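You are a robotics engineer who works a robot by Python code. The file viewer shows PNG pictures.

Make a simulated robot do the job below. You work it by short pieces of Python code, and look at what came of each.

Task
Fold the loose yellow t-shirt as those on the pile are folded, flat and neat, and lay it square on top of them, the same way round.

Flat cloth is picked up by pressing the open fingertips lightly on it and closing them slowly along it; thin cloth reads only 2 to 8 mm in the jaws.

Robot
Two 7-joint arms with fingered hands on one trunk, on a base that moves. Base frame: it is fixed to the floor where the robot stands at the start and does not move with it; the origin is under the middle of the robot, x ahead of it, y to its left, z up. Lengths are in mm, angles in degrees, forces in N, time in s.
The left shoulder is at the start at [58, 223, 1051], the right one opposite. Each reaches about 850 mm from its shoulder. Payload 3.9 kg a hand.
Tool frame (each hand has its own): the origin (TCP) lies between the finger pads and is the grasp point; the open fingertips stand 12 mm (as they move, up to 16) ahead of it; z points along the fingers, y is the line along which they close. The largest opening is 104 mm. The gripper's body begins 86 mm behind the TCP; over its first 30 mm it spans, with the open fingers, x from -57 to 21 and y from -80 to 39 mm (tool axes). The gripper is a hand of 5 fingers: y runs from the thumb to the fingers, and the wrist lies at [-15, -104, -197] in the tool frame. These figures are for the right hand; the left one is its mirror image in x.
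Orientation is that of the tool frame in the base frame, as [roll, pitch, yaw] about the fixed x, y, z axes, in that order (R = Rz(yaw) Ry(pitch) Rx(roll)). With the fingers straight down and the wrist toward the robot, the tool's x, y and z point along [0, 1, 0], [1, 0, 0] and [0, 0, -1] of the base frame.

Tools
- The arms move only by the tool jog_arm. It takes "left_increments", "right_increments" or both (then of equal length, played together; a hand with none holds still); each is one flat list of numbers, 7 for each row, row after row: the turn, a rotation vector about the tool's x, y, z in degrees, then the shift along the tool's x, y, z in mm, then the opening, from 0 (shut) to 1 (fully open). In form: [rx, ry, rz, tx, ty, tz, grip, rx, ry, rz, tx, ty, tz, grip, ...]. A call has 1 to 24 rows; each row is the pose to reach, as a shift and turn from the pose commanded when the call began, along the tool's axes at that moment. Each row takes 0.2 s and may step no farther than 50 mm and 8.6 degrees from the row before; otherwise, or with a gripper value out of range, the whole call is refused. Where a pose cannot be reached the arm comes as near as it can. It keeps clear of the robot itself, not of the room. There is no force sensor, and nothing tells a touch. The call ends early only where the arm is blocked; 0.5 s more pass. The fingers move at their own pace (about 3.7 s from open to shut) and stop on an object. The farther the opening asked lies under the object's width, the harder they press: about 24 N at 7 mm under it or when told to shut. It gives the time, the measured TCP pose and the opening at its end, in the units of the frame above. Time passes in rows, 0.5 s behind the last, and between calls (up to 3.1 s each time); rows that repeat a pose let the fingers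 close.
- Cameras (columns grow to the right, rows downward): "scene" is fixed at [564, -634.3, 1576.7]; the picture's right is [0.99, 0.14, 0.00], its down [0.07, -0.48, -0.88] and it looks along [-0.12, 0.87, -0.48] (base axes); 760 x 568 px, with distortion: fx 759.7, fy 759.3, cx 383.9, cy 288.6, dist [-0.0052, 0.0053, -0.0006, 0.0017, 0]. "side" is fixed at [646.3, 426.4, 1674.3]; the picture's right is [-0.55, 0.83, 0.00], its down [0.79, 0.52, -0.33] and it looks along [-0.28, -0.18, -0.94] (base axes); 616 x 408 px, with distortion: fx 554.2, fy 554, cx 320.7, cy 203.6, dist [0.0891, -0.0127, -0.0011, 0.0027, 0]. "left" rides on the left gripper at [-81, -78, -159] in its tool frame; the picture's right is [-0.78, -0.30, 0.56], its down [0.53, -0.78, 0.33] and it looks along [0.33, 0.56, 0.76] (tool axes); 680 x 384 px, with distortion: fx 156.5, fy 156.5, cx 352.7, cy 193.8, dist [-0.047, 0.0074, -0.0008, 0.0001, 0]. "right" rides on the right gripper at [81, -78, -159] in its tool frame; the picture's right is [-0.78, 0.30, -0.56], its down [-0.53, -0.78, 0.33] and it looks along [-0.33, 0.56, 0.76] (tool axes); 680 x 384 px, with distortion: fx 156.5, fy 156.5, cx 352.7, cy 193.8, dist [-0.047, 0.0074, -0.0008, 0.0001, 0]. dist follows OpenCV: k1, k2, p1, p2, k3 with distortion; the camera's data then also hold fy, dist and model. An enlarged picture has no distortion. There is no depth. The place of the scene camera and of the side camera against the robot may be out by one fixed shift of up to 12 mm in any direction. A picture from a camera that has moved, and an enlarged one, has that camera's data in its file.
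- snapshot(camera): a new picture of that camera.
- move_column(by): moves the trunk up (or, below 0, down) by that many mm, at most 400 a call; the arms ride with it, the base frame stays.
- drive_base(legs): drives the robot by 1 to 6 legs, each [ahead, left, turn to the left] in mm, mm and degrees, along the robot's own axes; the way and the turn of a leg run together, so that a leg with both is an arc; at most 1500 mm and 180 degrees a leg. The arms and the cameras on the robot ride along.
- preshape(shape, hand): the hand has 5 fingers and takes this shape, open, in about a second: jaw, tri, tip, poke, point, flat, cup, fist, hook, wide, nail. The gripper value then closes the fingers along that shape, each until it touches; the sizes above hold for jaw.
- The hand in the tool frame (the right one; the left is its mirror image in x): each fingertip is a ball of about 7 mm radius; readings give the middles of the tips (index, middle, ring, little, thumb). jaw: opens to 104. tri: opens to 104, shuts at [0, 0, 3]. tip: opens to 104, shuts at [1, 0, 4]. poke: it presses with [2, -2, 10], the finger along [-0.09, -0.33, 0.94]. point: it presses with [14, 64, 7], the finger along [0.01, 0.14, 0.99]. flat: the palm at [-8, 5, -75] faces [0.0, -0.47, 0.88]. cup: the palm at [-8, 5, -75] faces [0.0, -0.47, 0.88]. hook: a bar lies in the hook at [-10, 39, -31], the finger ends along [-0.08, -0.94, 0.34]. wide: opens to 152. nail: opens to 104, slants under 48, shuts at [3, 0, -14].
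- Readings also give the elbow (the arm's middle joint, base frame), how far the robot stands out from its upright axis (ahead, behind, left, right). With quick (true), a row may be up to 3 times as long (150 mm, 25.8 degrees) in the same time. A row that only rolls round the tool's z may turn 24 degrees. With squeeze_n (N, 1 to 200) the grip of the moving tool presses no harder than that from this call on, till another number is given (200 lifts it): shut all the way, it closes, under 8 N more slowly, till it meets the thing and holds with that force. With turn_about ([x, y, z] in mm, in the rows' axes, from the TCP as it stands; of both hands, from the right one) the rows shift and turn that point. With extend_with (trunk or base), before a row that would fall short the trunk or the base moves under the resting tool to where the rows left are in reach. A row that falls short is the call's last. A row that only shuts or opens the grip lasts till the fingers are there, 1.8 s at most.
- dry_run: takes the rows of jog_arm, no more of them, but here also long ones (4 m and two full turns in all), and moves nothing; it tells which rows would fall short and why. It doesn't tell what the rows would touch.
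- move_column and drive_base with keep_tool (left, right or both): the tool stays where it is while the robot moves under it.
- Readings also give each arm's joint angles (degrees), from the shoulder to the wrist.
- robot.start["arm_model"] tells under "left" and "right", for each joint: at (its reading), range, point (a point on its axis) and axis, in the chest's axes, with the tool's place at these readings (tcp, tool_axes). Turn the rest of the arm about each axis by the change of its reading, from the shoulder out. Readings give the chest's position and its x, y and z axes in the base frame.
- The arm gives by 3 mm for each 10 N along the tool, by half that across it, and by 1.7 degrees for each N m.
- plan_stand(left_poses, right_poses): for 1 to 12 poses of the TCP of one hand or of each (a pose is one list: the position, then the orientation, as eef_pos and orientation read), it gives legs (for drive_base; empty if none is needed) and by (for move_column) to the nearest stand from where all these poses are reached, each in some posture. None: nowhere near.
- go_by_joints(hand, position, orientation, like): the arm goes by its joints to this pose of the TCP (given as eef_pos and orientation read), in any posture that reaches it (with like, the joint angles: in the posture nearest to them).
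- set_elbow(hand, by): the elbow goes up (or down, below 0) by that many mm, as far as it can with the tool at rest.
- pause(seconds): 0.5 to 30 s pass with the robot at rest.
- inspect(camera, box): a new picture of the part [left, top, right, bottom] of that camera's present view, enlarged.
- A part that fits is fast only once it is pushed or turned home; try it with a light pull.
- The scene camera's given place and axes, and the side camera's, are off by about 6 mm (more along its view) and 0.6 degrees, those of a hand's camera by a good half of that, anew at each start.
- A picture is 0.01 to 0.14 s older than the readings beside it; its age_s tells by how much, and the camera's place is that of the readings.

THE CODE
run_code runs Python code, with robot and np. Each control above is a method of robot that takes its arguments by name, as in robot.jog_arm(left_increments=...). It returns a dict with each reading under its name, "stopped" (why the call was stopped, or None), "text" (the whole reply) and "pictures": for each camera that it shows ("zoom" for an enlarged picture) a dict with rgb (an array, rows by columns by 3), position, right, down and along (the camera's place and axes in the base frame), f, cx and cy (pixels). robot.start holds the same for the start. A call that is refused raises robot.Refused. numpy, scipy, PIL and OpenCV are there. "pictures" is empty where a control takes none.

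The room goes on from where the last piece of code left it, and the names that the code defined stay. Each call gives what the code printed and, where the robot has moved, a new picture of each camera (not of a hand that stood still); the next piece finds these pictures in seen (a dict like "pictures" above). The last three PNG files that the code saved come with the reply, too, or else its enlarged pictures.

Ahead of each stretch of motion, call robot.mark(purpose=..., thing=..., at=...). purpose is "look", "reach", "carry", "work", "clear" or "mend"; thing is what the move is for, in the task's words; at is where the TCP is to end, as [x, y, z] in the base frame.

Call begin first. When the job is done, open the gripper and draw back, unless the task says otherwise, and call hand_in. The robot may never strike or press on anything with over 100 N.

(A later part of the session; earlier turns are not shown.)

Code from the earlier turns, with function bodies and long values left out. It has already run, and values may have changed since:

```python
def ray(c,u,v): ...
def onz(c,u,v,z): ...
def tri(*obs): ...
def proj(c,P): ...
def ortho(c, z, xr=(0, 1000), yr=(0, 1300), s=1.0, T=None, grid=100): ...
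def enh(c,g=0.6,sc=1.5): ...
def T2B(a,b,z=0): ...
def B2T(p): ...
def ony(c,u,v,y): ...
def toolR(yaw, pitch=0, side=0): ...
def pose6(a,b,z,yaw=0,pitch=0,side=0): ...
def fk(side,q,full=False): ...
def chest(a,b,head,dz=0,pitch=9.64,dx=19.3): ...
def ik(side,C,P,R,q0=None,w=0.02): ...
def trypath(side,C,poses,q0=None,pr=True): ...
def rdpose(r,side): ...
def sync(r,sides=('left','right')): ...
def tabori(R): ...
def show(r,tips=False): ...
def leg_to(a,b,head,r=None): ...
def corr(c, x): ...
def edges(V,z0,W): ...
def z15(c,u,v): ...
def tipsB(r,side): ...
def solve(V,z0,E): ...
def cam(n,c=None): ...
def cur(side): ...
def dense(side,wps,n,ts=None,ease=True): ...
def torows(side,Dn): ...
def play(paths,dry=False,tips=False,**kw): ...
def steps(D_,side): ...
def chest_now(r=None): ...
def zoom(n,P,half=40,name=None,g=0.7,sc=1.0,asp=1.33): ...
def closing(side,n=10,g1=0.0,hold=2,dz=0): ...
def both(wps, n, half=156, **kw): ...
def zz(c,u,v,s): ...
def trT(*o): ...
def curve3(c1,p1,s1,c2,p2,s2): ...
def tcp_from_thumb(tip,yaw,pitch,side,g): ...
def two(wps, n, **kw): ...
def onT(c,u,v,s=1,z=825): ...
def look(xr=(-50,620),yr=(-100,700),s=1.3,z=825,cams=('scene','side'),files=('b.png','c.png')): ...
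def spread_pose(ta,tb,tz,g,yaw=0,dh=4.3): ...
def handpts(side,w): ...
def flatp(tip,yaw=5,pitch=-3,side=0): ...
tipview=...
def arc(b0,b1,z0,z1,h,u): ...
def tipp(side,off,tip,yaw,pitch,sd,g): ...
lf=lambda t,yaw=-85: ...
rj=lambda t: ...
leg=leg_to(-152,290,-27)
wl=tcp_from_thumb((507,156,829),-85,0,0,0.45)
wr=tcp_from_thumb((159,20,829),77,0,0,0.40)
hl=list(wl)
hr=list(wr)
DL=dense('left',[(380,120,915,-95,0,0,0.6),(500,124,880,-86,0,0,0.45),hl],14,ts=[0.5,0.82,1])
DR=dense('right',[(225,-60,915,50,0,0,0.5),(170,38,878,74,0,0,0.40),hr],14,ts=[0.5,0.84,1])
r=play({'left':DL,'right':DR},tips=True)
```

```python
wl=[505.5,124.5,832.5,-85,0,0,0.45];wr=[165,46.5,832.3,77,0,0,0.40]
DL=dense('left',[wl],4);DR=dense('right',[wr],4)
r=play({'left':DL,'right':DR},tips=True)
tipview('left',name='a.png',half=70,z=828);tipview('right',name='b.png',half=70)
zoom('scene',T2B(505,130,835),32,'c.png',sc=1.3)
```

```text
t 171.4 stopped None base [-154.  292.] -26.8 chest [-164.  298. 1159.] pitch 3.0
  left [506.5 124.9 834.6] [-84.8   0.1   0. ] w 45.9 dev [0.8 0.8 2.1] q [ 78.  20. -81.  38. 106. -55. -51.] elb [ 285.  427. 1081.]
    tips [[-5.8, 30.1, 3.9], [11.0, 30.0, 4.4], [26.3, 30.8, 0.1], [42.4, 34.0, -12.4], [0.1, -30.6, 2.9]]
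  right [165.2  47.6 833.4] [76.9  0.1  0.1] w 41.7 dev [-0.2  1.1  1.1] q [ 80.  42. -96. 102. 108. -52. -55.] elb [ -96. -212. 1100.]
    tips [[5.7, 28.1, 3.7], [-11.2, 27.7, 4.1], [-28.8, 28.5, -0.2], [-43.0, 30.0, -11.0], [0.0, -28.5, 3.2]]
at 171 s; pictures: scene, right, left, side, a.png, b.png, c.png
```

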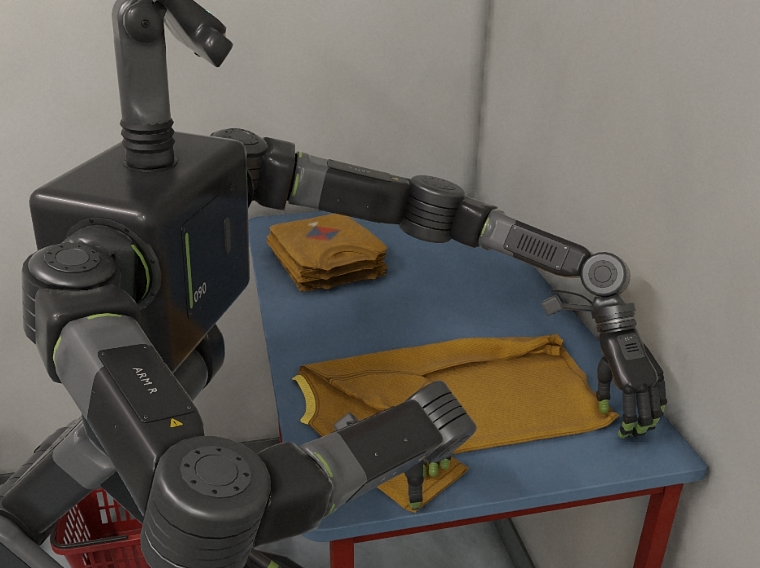

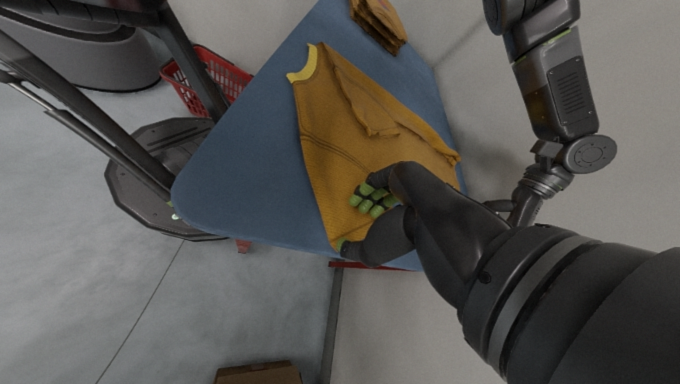

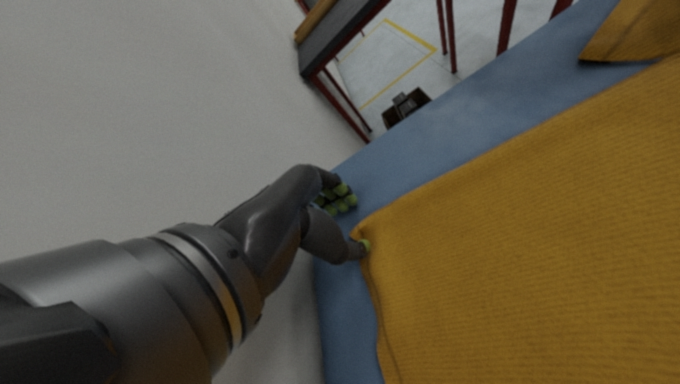

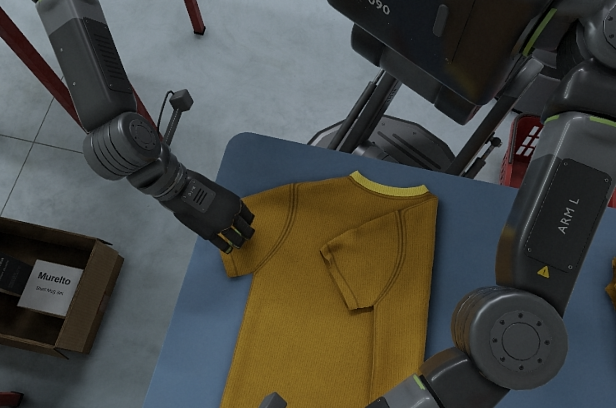

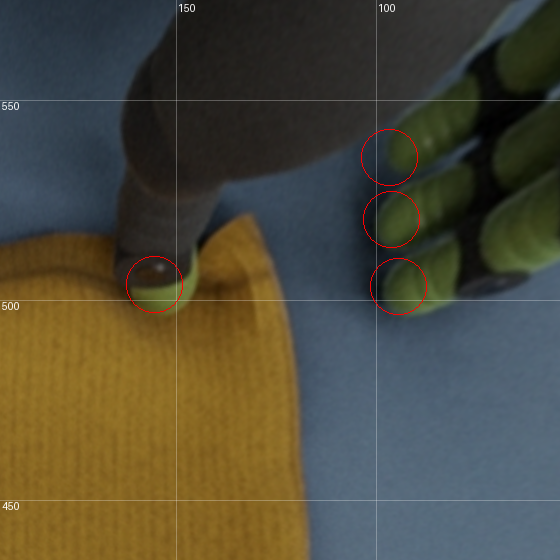

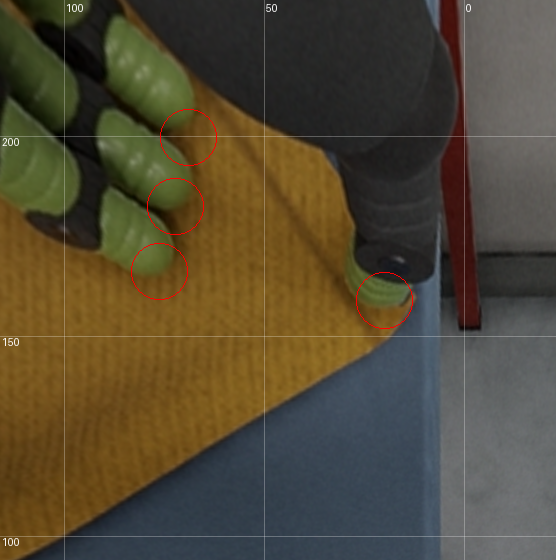

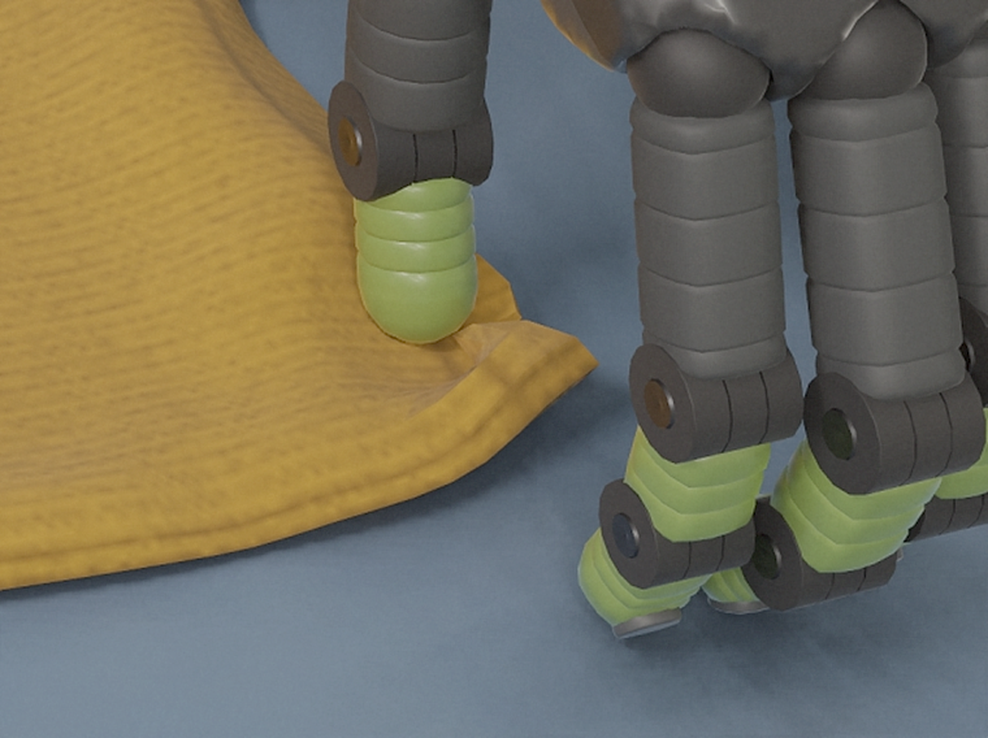

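```python
def closing2(side,n=9,keep='thumb',gend=0.07,hold=2,dz=0):
    w=cur(side);out=[];y=np.array([np.cos(np.radians(w[3])),np.sin(np.radians(w[3]))])
    for k in range(1,n+1):
        v=w.copy();v[6]=w[6]*(1-k/n);d=(w[6]-max(v[6],gend))*52
        v[:2]+=y*d*{'thumb':-1,'fingers':1,'mid':0}[keep];v[2]+=dz*k/n;out.append(v)
    return np.array(out+[out[-1]]*hold)
DL=closing2('left',9,'thumb');DR=closing2('right',9,'fingers',dz=-0.3)
print(DL[-1].round(1),DR[-1].round(1))
r=play({'left':DL,'right':DR},tips=True,squeeze_n=12)
zoom('left',T2B(505,140,835),40,'a.png',sc=1.2);zoom('right',T2B(170,62,835),45,'b.png',sc=1.2)
zoom('scene',T2B(505,135,835),32,'c.png',sc=1.3)
```

```text
[503.8 144.2 832.5 -85.   -0.    0.    0. ] [168.9  63.2 832.   77.   -0.    0.    0. ]
t 174.9 stopped None base [-154.  292.] -26.8 chest [-164.  298. 1160.] pitch 3.0
  left [504.6 145.  832.6] [-84.8   0.2  -0.1] w 7.0 dev [0.5 1.  0.1] q [ 77.  24. -80.  44. 106. -55. -50.] elb [ 287.  453. 1078.]
    tips [[-6.3, 9.3, 3.7], [11.0, 7.6, 2.2], [26.6, 3.6, -0.4], [42.9, 7.2, -12.6], [0.4, -5.1, 1.2]]
  right [168.8  63.8 832.6] [76.9 -0.   0.1] w 8.7 dev [-0.2  0.5  0.6] q [ 81.  40. -98. 102. 107. -51. -52.] elb [ -85. -207. 1101.]
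    tips [[5.6, 10.6, 2.9], [-11.0, 8.7, 2.9], [-26.5, 6.1, 0.0], [-42.1, 8.8, -11.6], [0.7, -4.7, 0.1]]
at 176 s; pictures: scene, right, left, side, a.png, b.png, c.png
```

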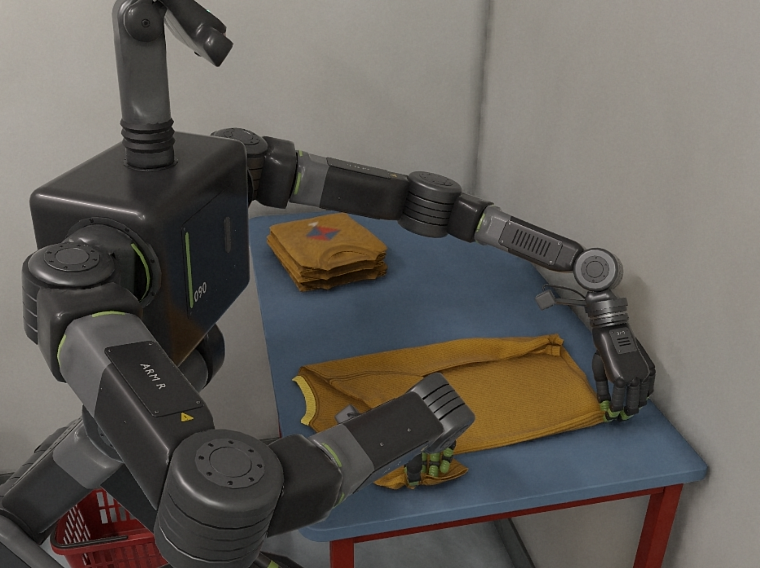

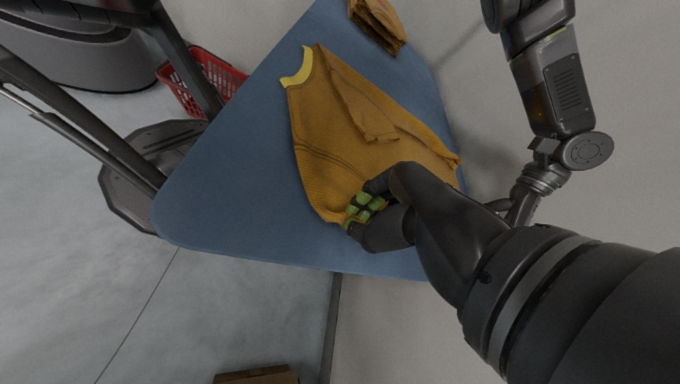

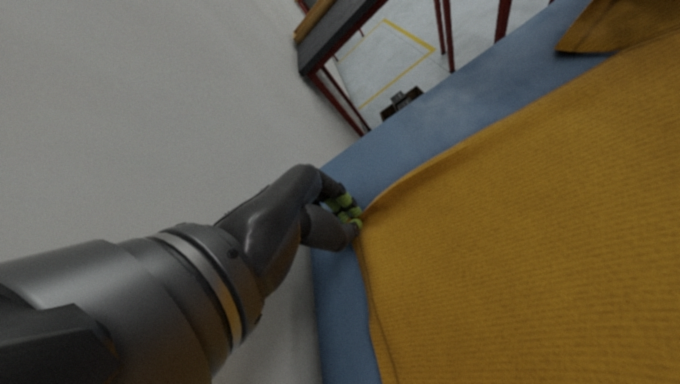

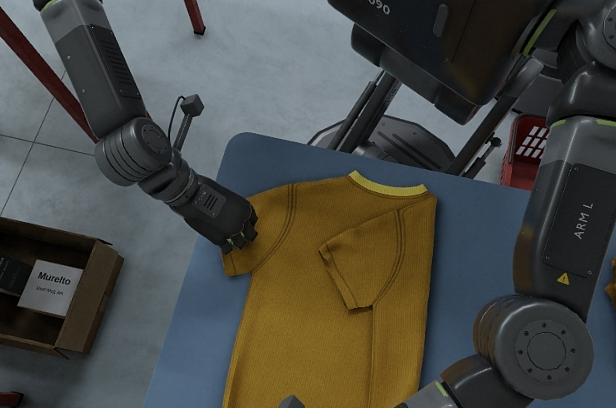

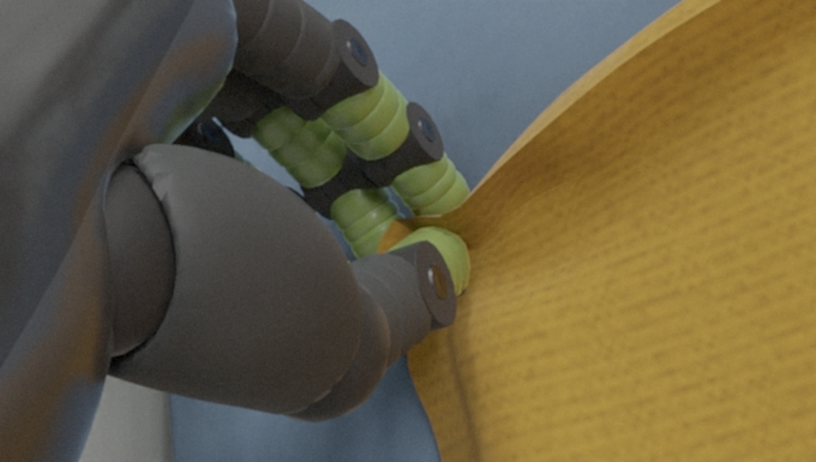

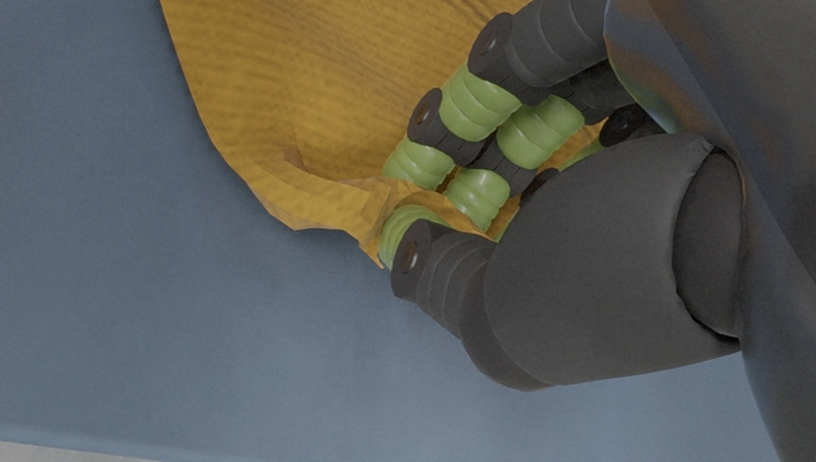

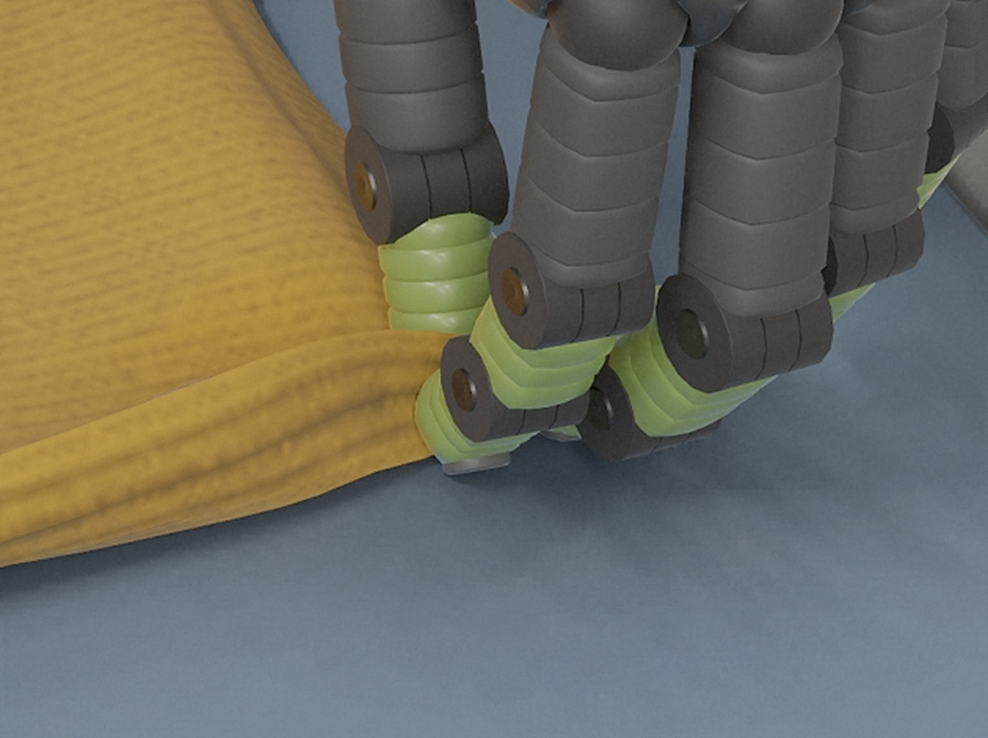

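```python
L0=cur('left');R0=cur('right');n=18
u=np.arange(1,n+1)/n;u=0.55*u+0.45*(0.5-0.5*np.cos(np.pi*u))
DL=[];DR=[]
for k in u:
    b,z=arc(L0[1],234,L0[2],843,36,k);DL.append([L0[0]+3*np.sin(np.pi*k)+2*k,b,z,-85,25*k,0,0])
    b,z=arc(R0[1],292,R0[2],850,100,k);DR.append([R0[0]-2*k,b,z,77+13*k,-15*k,0,0])
DL=np.array(DL);DR=np.array(DR);print(steps(DL,'left'),steps(DR,'right'))
r=play({'left':DL,'right':DR},dry=True)
```

```text
(np.float64(9.9), np.float64(1.7)) (np.float64(25.1), np.float64(1.4))
every row is in reach
left fingertips at the last pose, as now bent (base frame): [[757.0, 441.0, 844.0], [772.0, 450.0, 844.0], [785.0, 460.0, 844.0], [798.0, 469.0, 856.0], [757.0, 456.0, 839.0]]
right fingertips at the last pose, as now bent (base frame): [[412.0, 395.0, 844.0], [429.0, 399.0, 844.0], [444.0, 402.0, 848.0], [457.0, 412.0, 859.0], [421.0, 383.0, 851.0]]
at 176 s; pictures: scene, side
```

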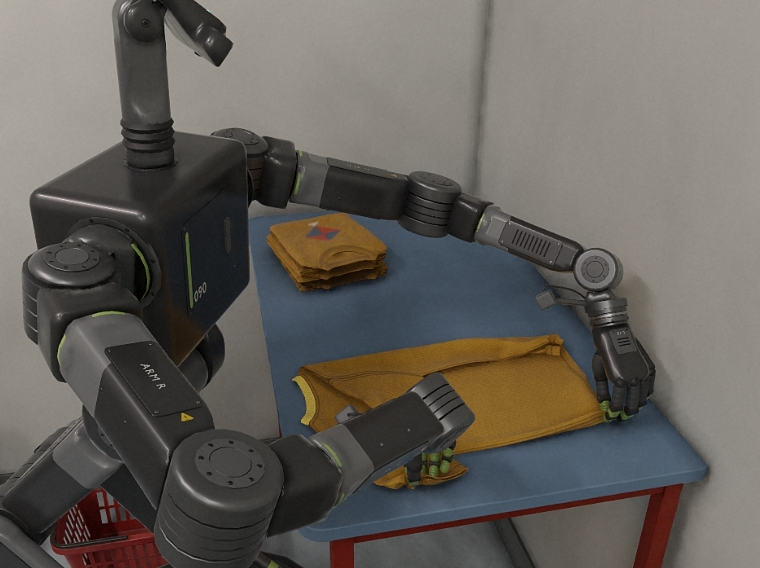

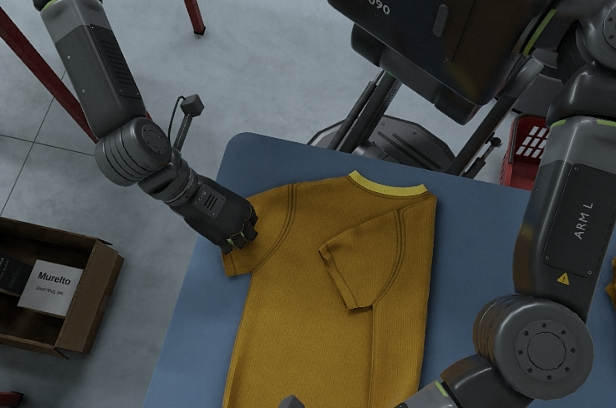

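```python
robot.mark(purpose='work',thing='fold the right side of the yellow t-shirt over',at=[float(x) for x in T2B(167,292,850)])
r=play({'left':DL,'right':DR},tips=True)
o=look(xr=(-50,620),yr=(50,500),s=1.5,z=828,cams=('scene','side'),files=('a.png','b.png'))
zoom('scene',T2B(300,260,835),110,'c.png',sc=1.3)
```

```text
t 181.2 stopped None base [-154.  292.] -26.8 chest [-163.  300. 1160.] pitch 3.0
  left [505.7 234.4 841.7] [-84.9  25.1   0.1] w 7.0 dev [-0.2  0.4 -1.3] q [ 60.  45. -62.  60. 129. -48. -76.] elb [ 255.  580. 1032.]
    tips [[-6.3, 9.3, 3.7], [11.0, 7.6, 2.2], [26.6, 3.6, -0.4], [42.9, 7.2, -12.6], [0.4, -5.1, 1.2]]
  right [167.5 293.  849.6] [ 89.9 -14.9  -0.1] w 8.1 dev [ 0.3  1.2 -0.4] q [  89.   -2. -103.   97.   92.  -57.  -20.] elb [  75.  -36. 1134.]
    tips [[7.3, 10.3, 3.9], [-11.0, 8.7, 2.9], [-26.5, 6.1, 0.0], [-41.4, 8.1, -12.0], [1.6, -3.8, 0.7]]
at 181 s; pictures: scene, right, left, side, a.png, b.png, c.png
```

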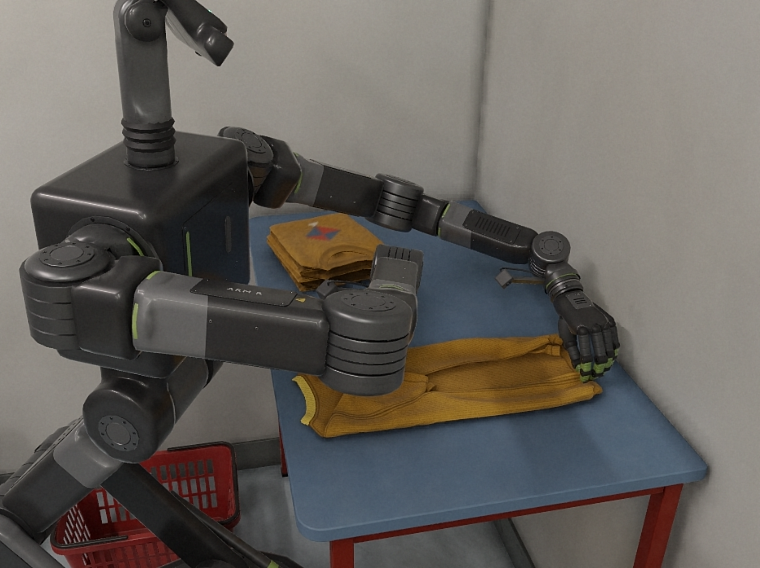

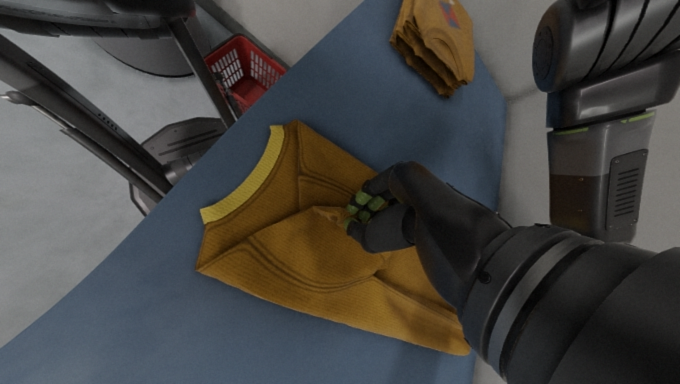

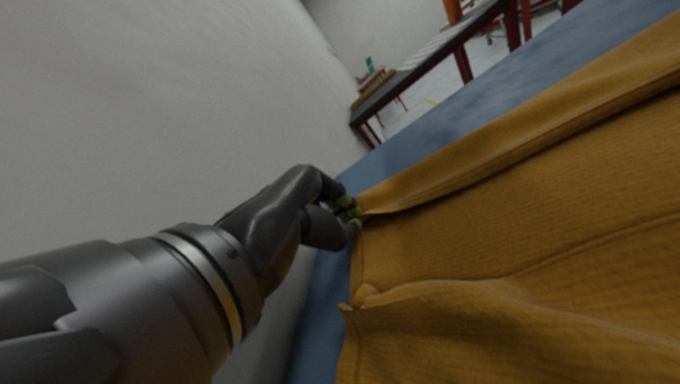

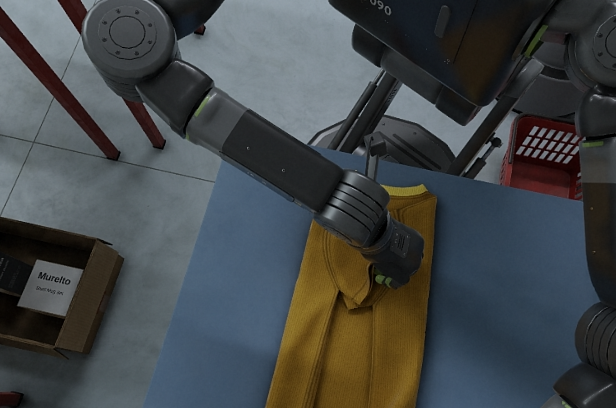

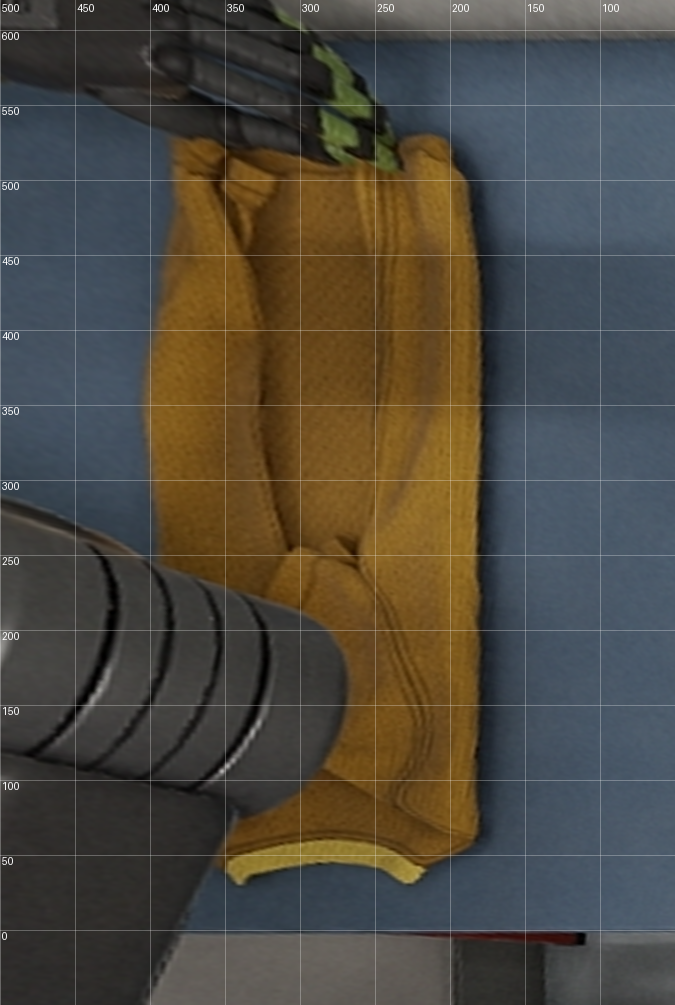

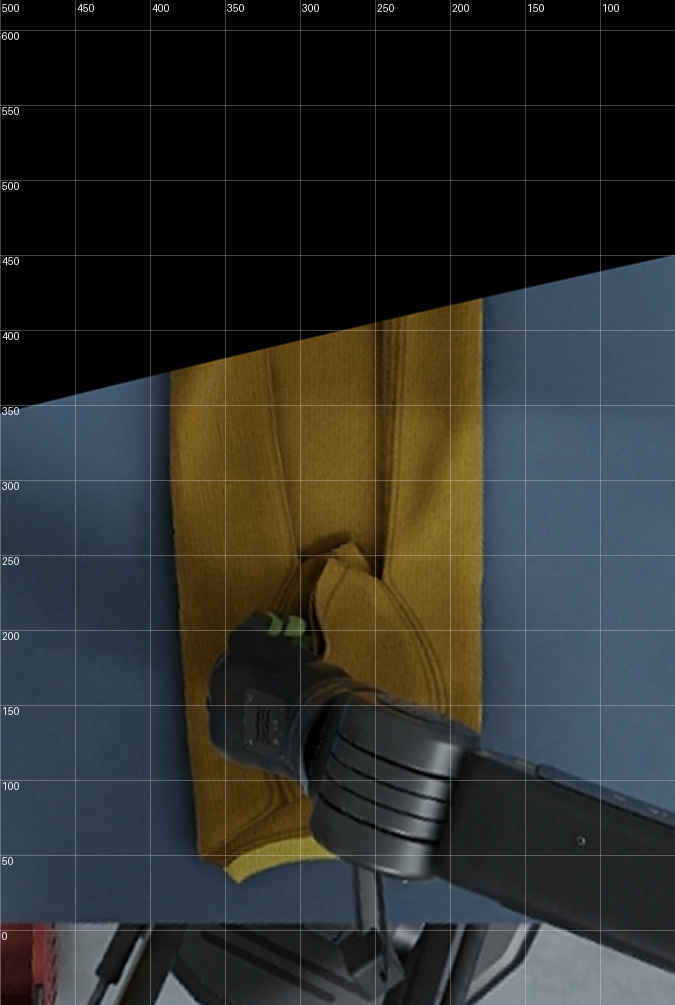

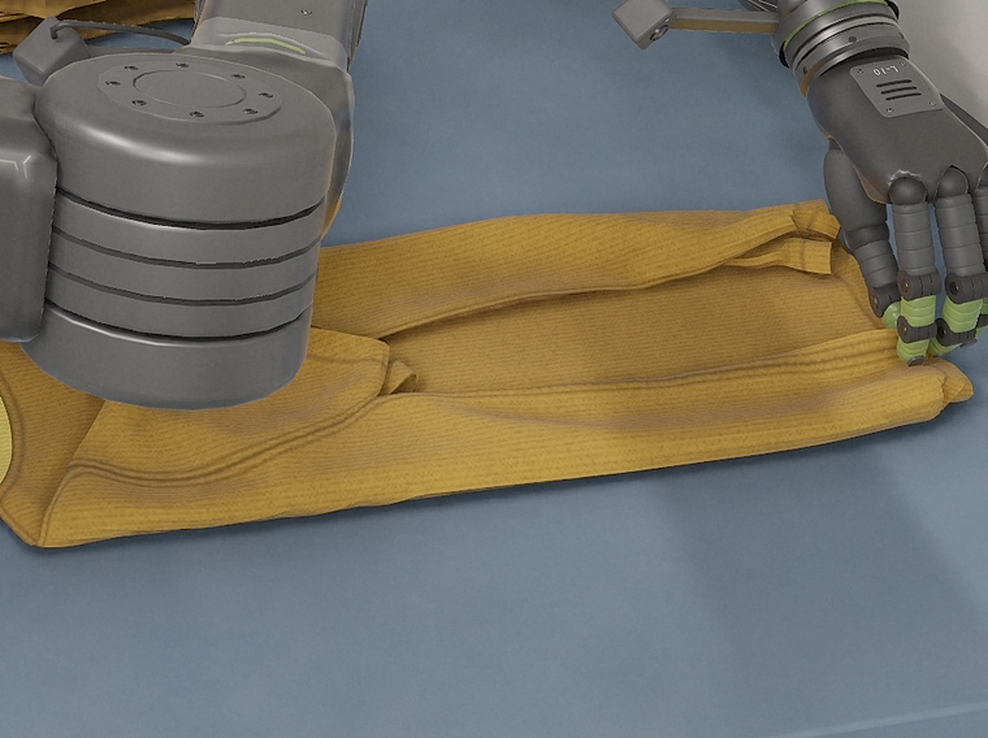

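```python
robot.mark(purpose='work',thing='fold the right side of the yellow t-shirt over',at=[float(x) for x in T2B(167,320,849)])
DL=dense('left',[(507,245,847,-85,27,0,0),(508,256,844,-85,28,0,0)],6);DR=dense('right',[(167,306,855,92,-15,0,0),(167,320,850,94,-15,0,0)],6)
r=play({'left':DL,'right':DR},tips=True)
o=look(xr=(-50,620),yr=(50,500),s=1.5,z=828,cams=('scene','side'),files=('a.png','b.png'))
zoom('scene',T2B(300,260,835),110,'c.png',sc=1.3)
```

```text
t 182.8 stopped None base [-154.  292.] -26.8 chest [-163.  301. 1160.] pitch 3.0
  left [507.9 256.5 843. ] [-84.8  28.2  -0.2] w 7.0 dev [-0.3  0.4 -1. ] q [ 57.  46. -59.  59. 133. -50. -81.] elb [ 248.  593. 1026.]
    tips [[-6.3, 9.3, 3.7], [11.0, 7.6, 2.2], [26.6, 3.6, -0.4], [42.9, 7.2, -12.6], [0.5, -4.5, 1.3]]
  right [166.9 320.4 849.9] [ 94.  -15.2   0. ] w 8.1 dev [-0.3  0.4 -0.1] q [ 80.  -6. -94.  93.  85. -67. -23.] elb [  76.  -12. 1085.]
    tips [[7.3, 10.3, 3.9], [-11.0, 8.7, 2.9], [-26.5, 6.1, 0.0], [-41.4, 8.1, -12.0], [1.6, -3.8, 0.7]]
at 183 s; pictures: scene, right, left, side, a.png, b.png, c.png
```

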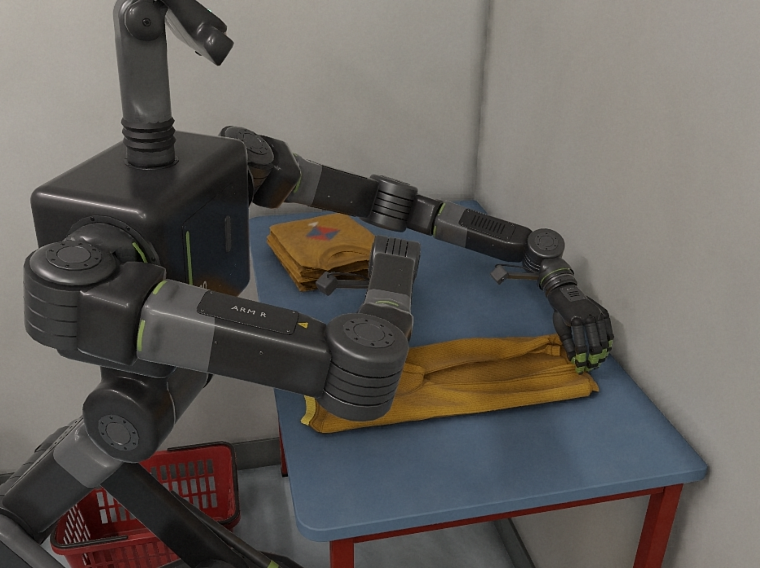

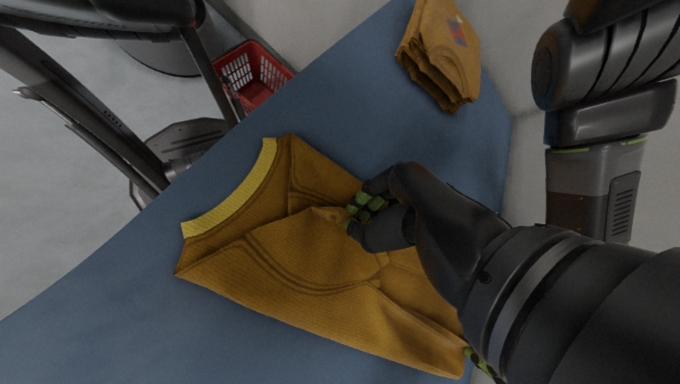

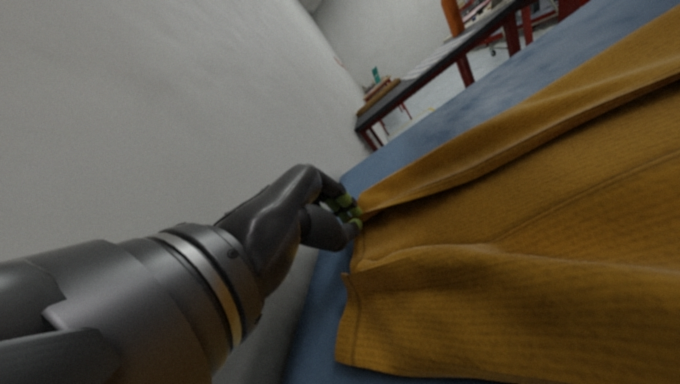

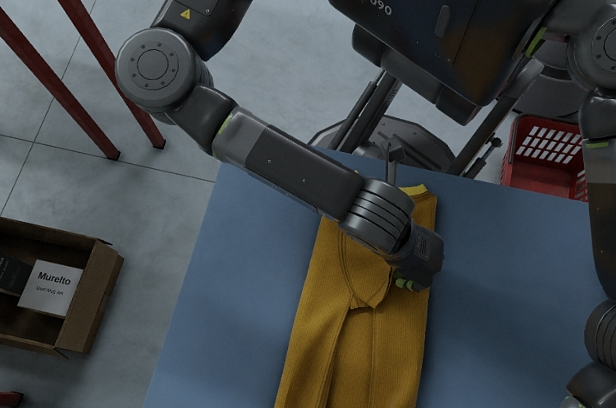

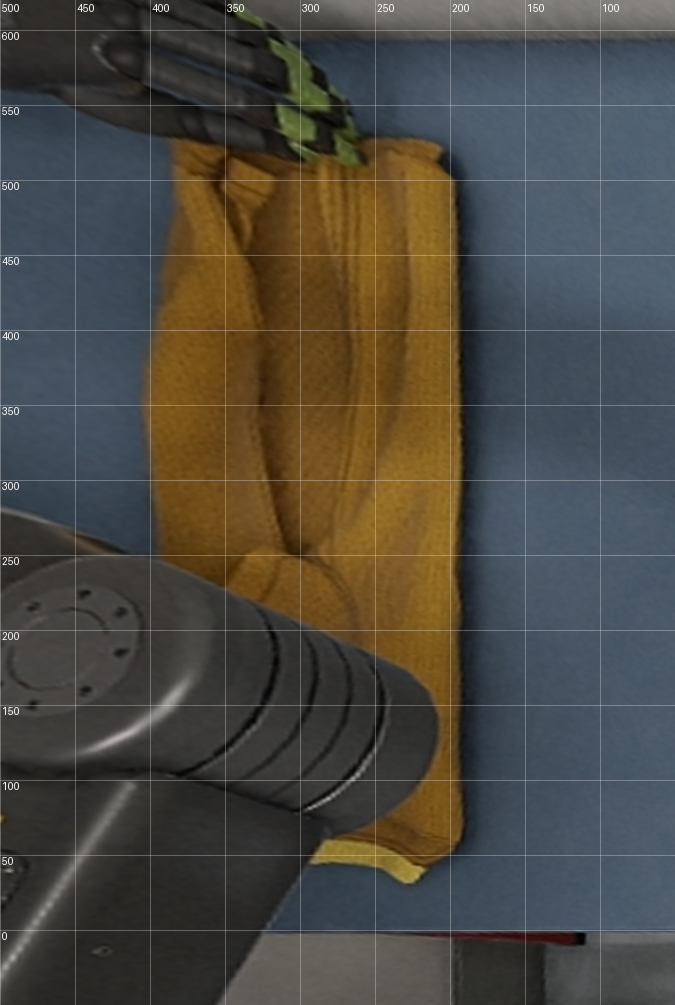

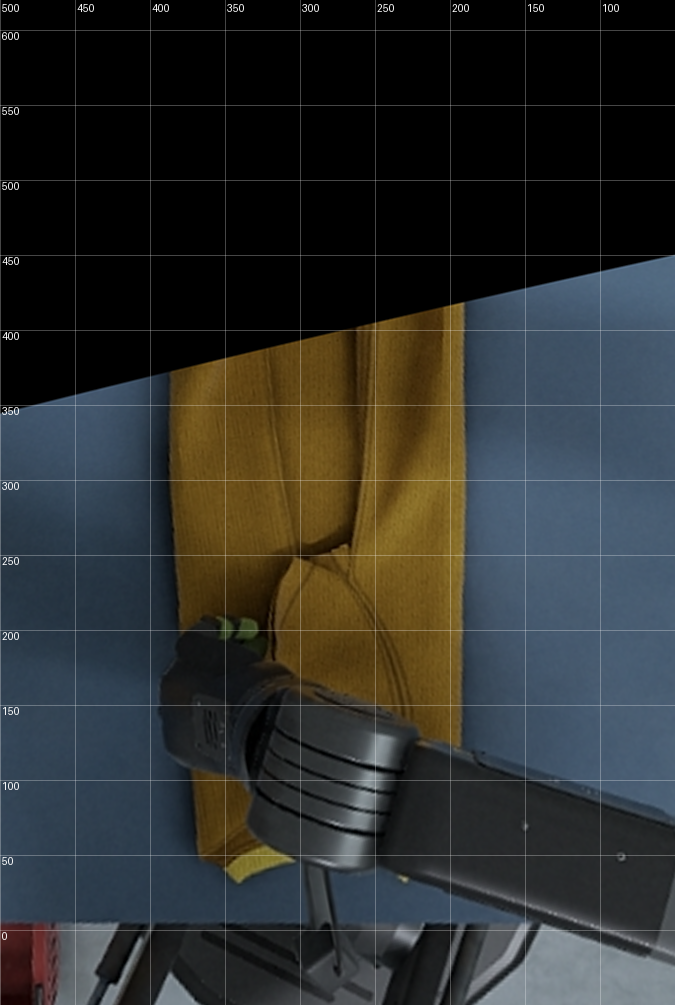

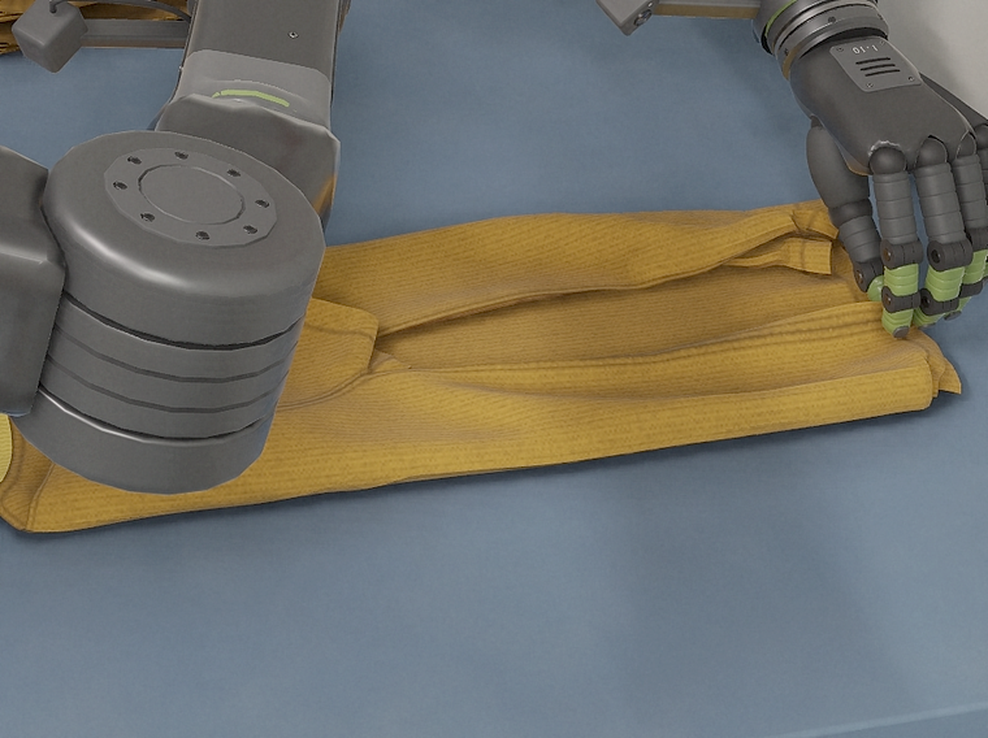

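```python
zoom('right',T2B(167,315,845),50,'a.png',sc=1.3);zoom('left',T2B(505,265,840),60,'b.png',sc=1.3)
zoom('side',T2B(190,300,840),55,'c.png',sc=1.3)
```

```text
at 183 s; pictures: a.png, b.png, c.png
```

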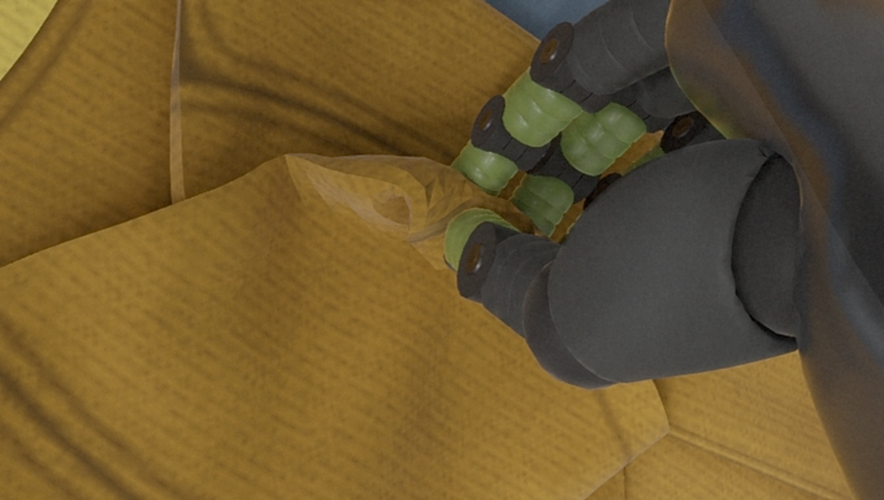

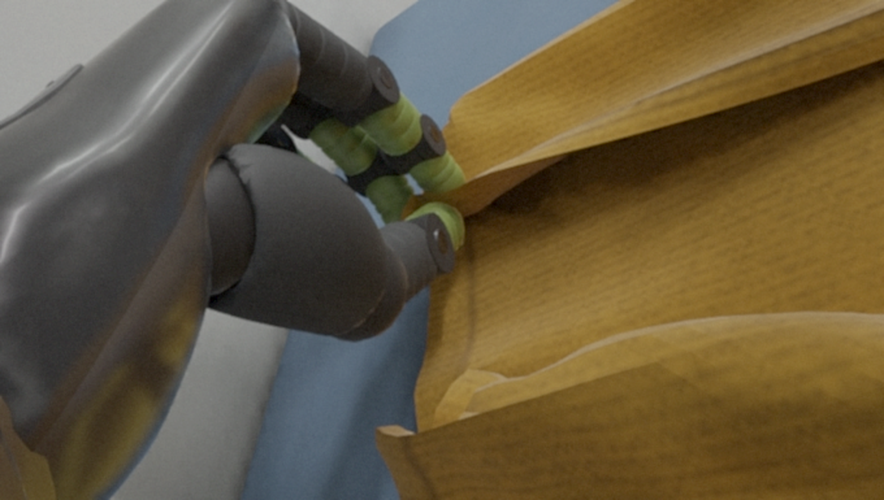

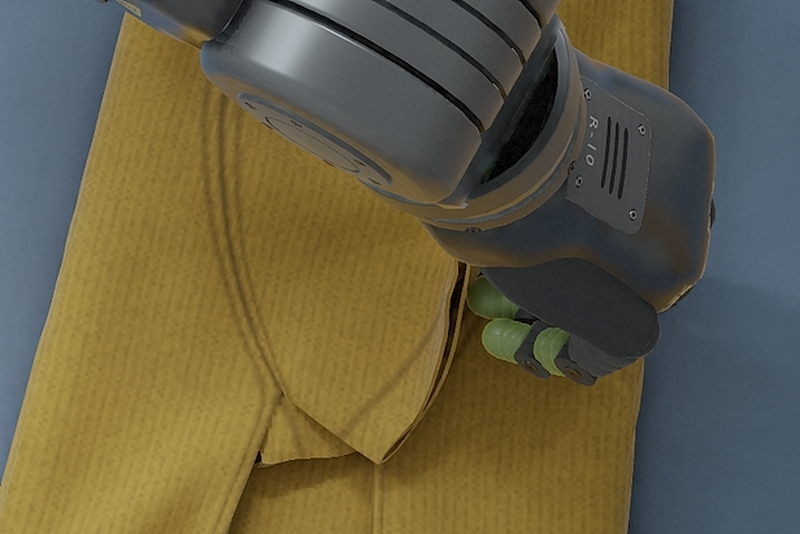

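```python
def tcp_from_finger(tip,yaw,pitch,side,g):
    R=toolR(yaw,pitch,side);return list(B2T(T2B(*tip)-R@np.array([0,(g*104/2+7.5),3.7])))+[yaw,pitch,side,g]
L0=cur('left');R0=cur('right')
WL=[tcp_from_finger((509,248,844),-85,20,0,0.19),tcp_from_finger((509,258,838),-85,6,0,0.2),tcp_from_finger((508,271,837),-85,2,0,0.2),tcp_from_finger((506,278,856),-85,0,0,0.2),(495,330,915,-80,0,0,0.4)]
WR=[tcp_from_thumb((168,314,844),94,-8,0,0.2),tcp_from_thumb((168,320,845),93,-3,0,0.32),tcp_from_thumb((168,332,853),92,0,0,0.36),tcp_from_thumb((170,325,880),90,0,0,0.42),(172,225,900,88,-3,0,0.6)]
print(np.round(WL,1),np.round(WR,1))
ts=[4,6,8,10,15]
DL=dense('left',WL,15,ts=ts,ease=False);DR=dense('right',WR,15,ts=ts,ease=False);print(steps(DL,'left'),steps(DR,'right'))
r=play({'left':DL,'right':DR},dry=True)
```

```text
[[ 5.075e+02  2.655e+02  8.415e+02 -8.500e+01  2.000e+01  0.000e+00
   2.000e-01]
 [ 5.074e+02  2.761e+02  8.398e+02 -8.500e+01  6.000e+00  0.000e+00
   2.000e-01]
 [ 5.064e+02  2.889e+02  8.401e+02 -8.500e+01  2.000e+00  0.000e+00
   2.000e-01]
 [ 5.044e+02  2.958e+02  8.597e+02 -8.500e+01  0.000e+00  0.000e+00
   2.000e-01]
 [ 4.950e+02  3.300e+02  9.150e+02 -8.000e+01  0.000e+00  0.000e+00
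   4.000e-01]] [[ 1.667e+02  3.321e+02  8.445e+02  9.400e+01 -8.000e+00  0.000e+00
   2.000e-01]
 [ 1.667e+02  3.442e+02  8.467e+02  9.300e+01 -3.000e+00  0.000e+00
   3.000e-01]
 [ 1.671e+02  3.582e+02  8.560e+02  9.200e+01  0.000e+00  0.000e+00
   4.000e-01]
 [ 1.700e+02  3.543e+02  8.830e+02  9.000e+01  0.000e+00  0.000e+00
   4.000e-01]
 [ 1.720e+02  2.250e+02  9.000e+02  8.800e+01 -3.000e+00  0.000e+00
   6.000e-01]]
(np.float64(14.9), np.float64(7.1)) (np.float64(40.4), np.float64(2.6))
every row is in reach
left fingertips at the last pose, as now bent (base frame): [[714.0, 528.0, 911.0], [728.0, 538.0, 912.0], [740.0, 549.0, 914.0], [755.0, 554.0, 926.0], [713.0, 542.0, 913.0]]
right fingertips at the last pose, as now bent (base frame): [[439.0, 334.0, 896.0], [457.0, 338.0, 896.0], [473.0, 341.0, 899.0], [486.0, 348.0, 911.0], [449.0, 322.0, 899.0]]
at 183 s; pictures: scene, side
```

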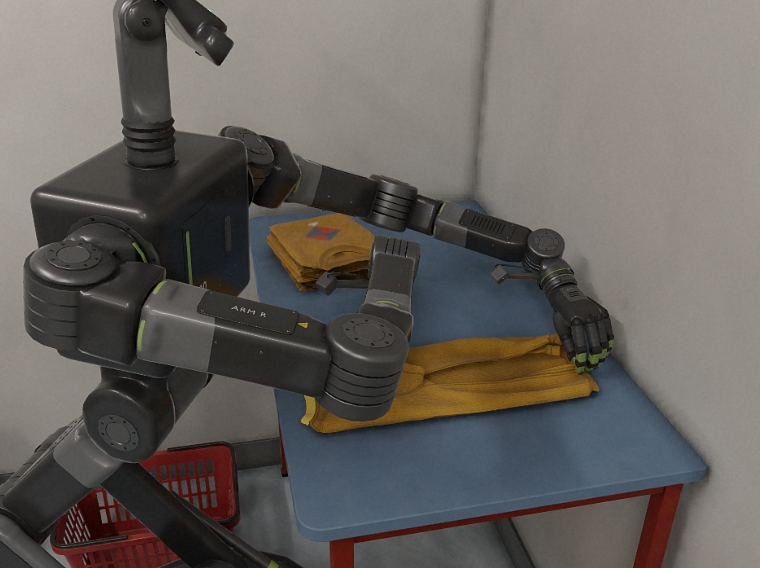

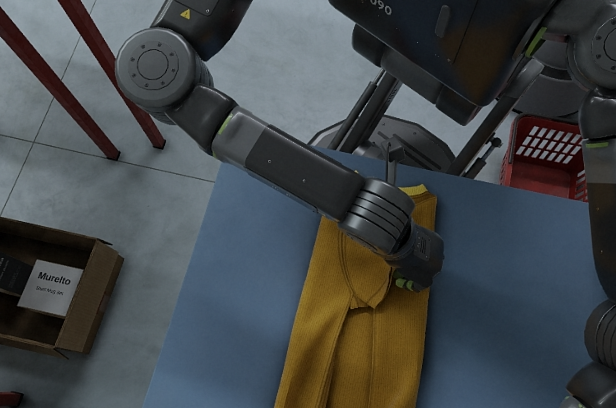

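```python
DL[:,6]=np.maximum(DL[:,6],0.17);DR[:,6]=np.maximum(DR[:,6],0.17)
robot.mark(purpose='clear',thing='right side of the yellow t-shirt',at=[float(x) for x in T2B(172,225,900)])
r=play({'left':DL,'right':DR},tips=False)
o=look(xr=(-50,620),yr=(50,500),s=1.5,z=828,cams=('side',),files=('a.png',))
zoom('right',T2B(167,315,835),55,'b.png',sc=1.3)
zoom('scene',T2B(450,290,835),60,'c.png',sc=1.3)
```

```text
t 186.3 stopped None base [-154.  292.] -26.8 chest [-164.  300. 1160.] pitch 3.0
  left [495.1 330.3 913.9] [-79.9   0.4  -0.1] w 39.2 dev [ 0.   0.3 -1.1] q [ 80.  57. -78.  75. 107. -60. -43.] elb [ 259.  631. 1118.]
  right [171.8 225.4 900. ] [88.2 -3.   0.2] w 61.6 dev [-0.3  0.3  0. ] q [ 77.  16. -83. 104.  93. -66. -31.] elb [  15. -121. 1075.]
at 186 s; pictures: scene, right, left, side, a.png, b.png, c.png
```

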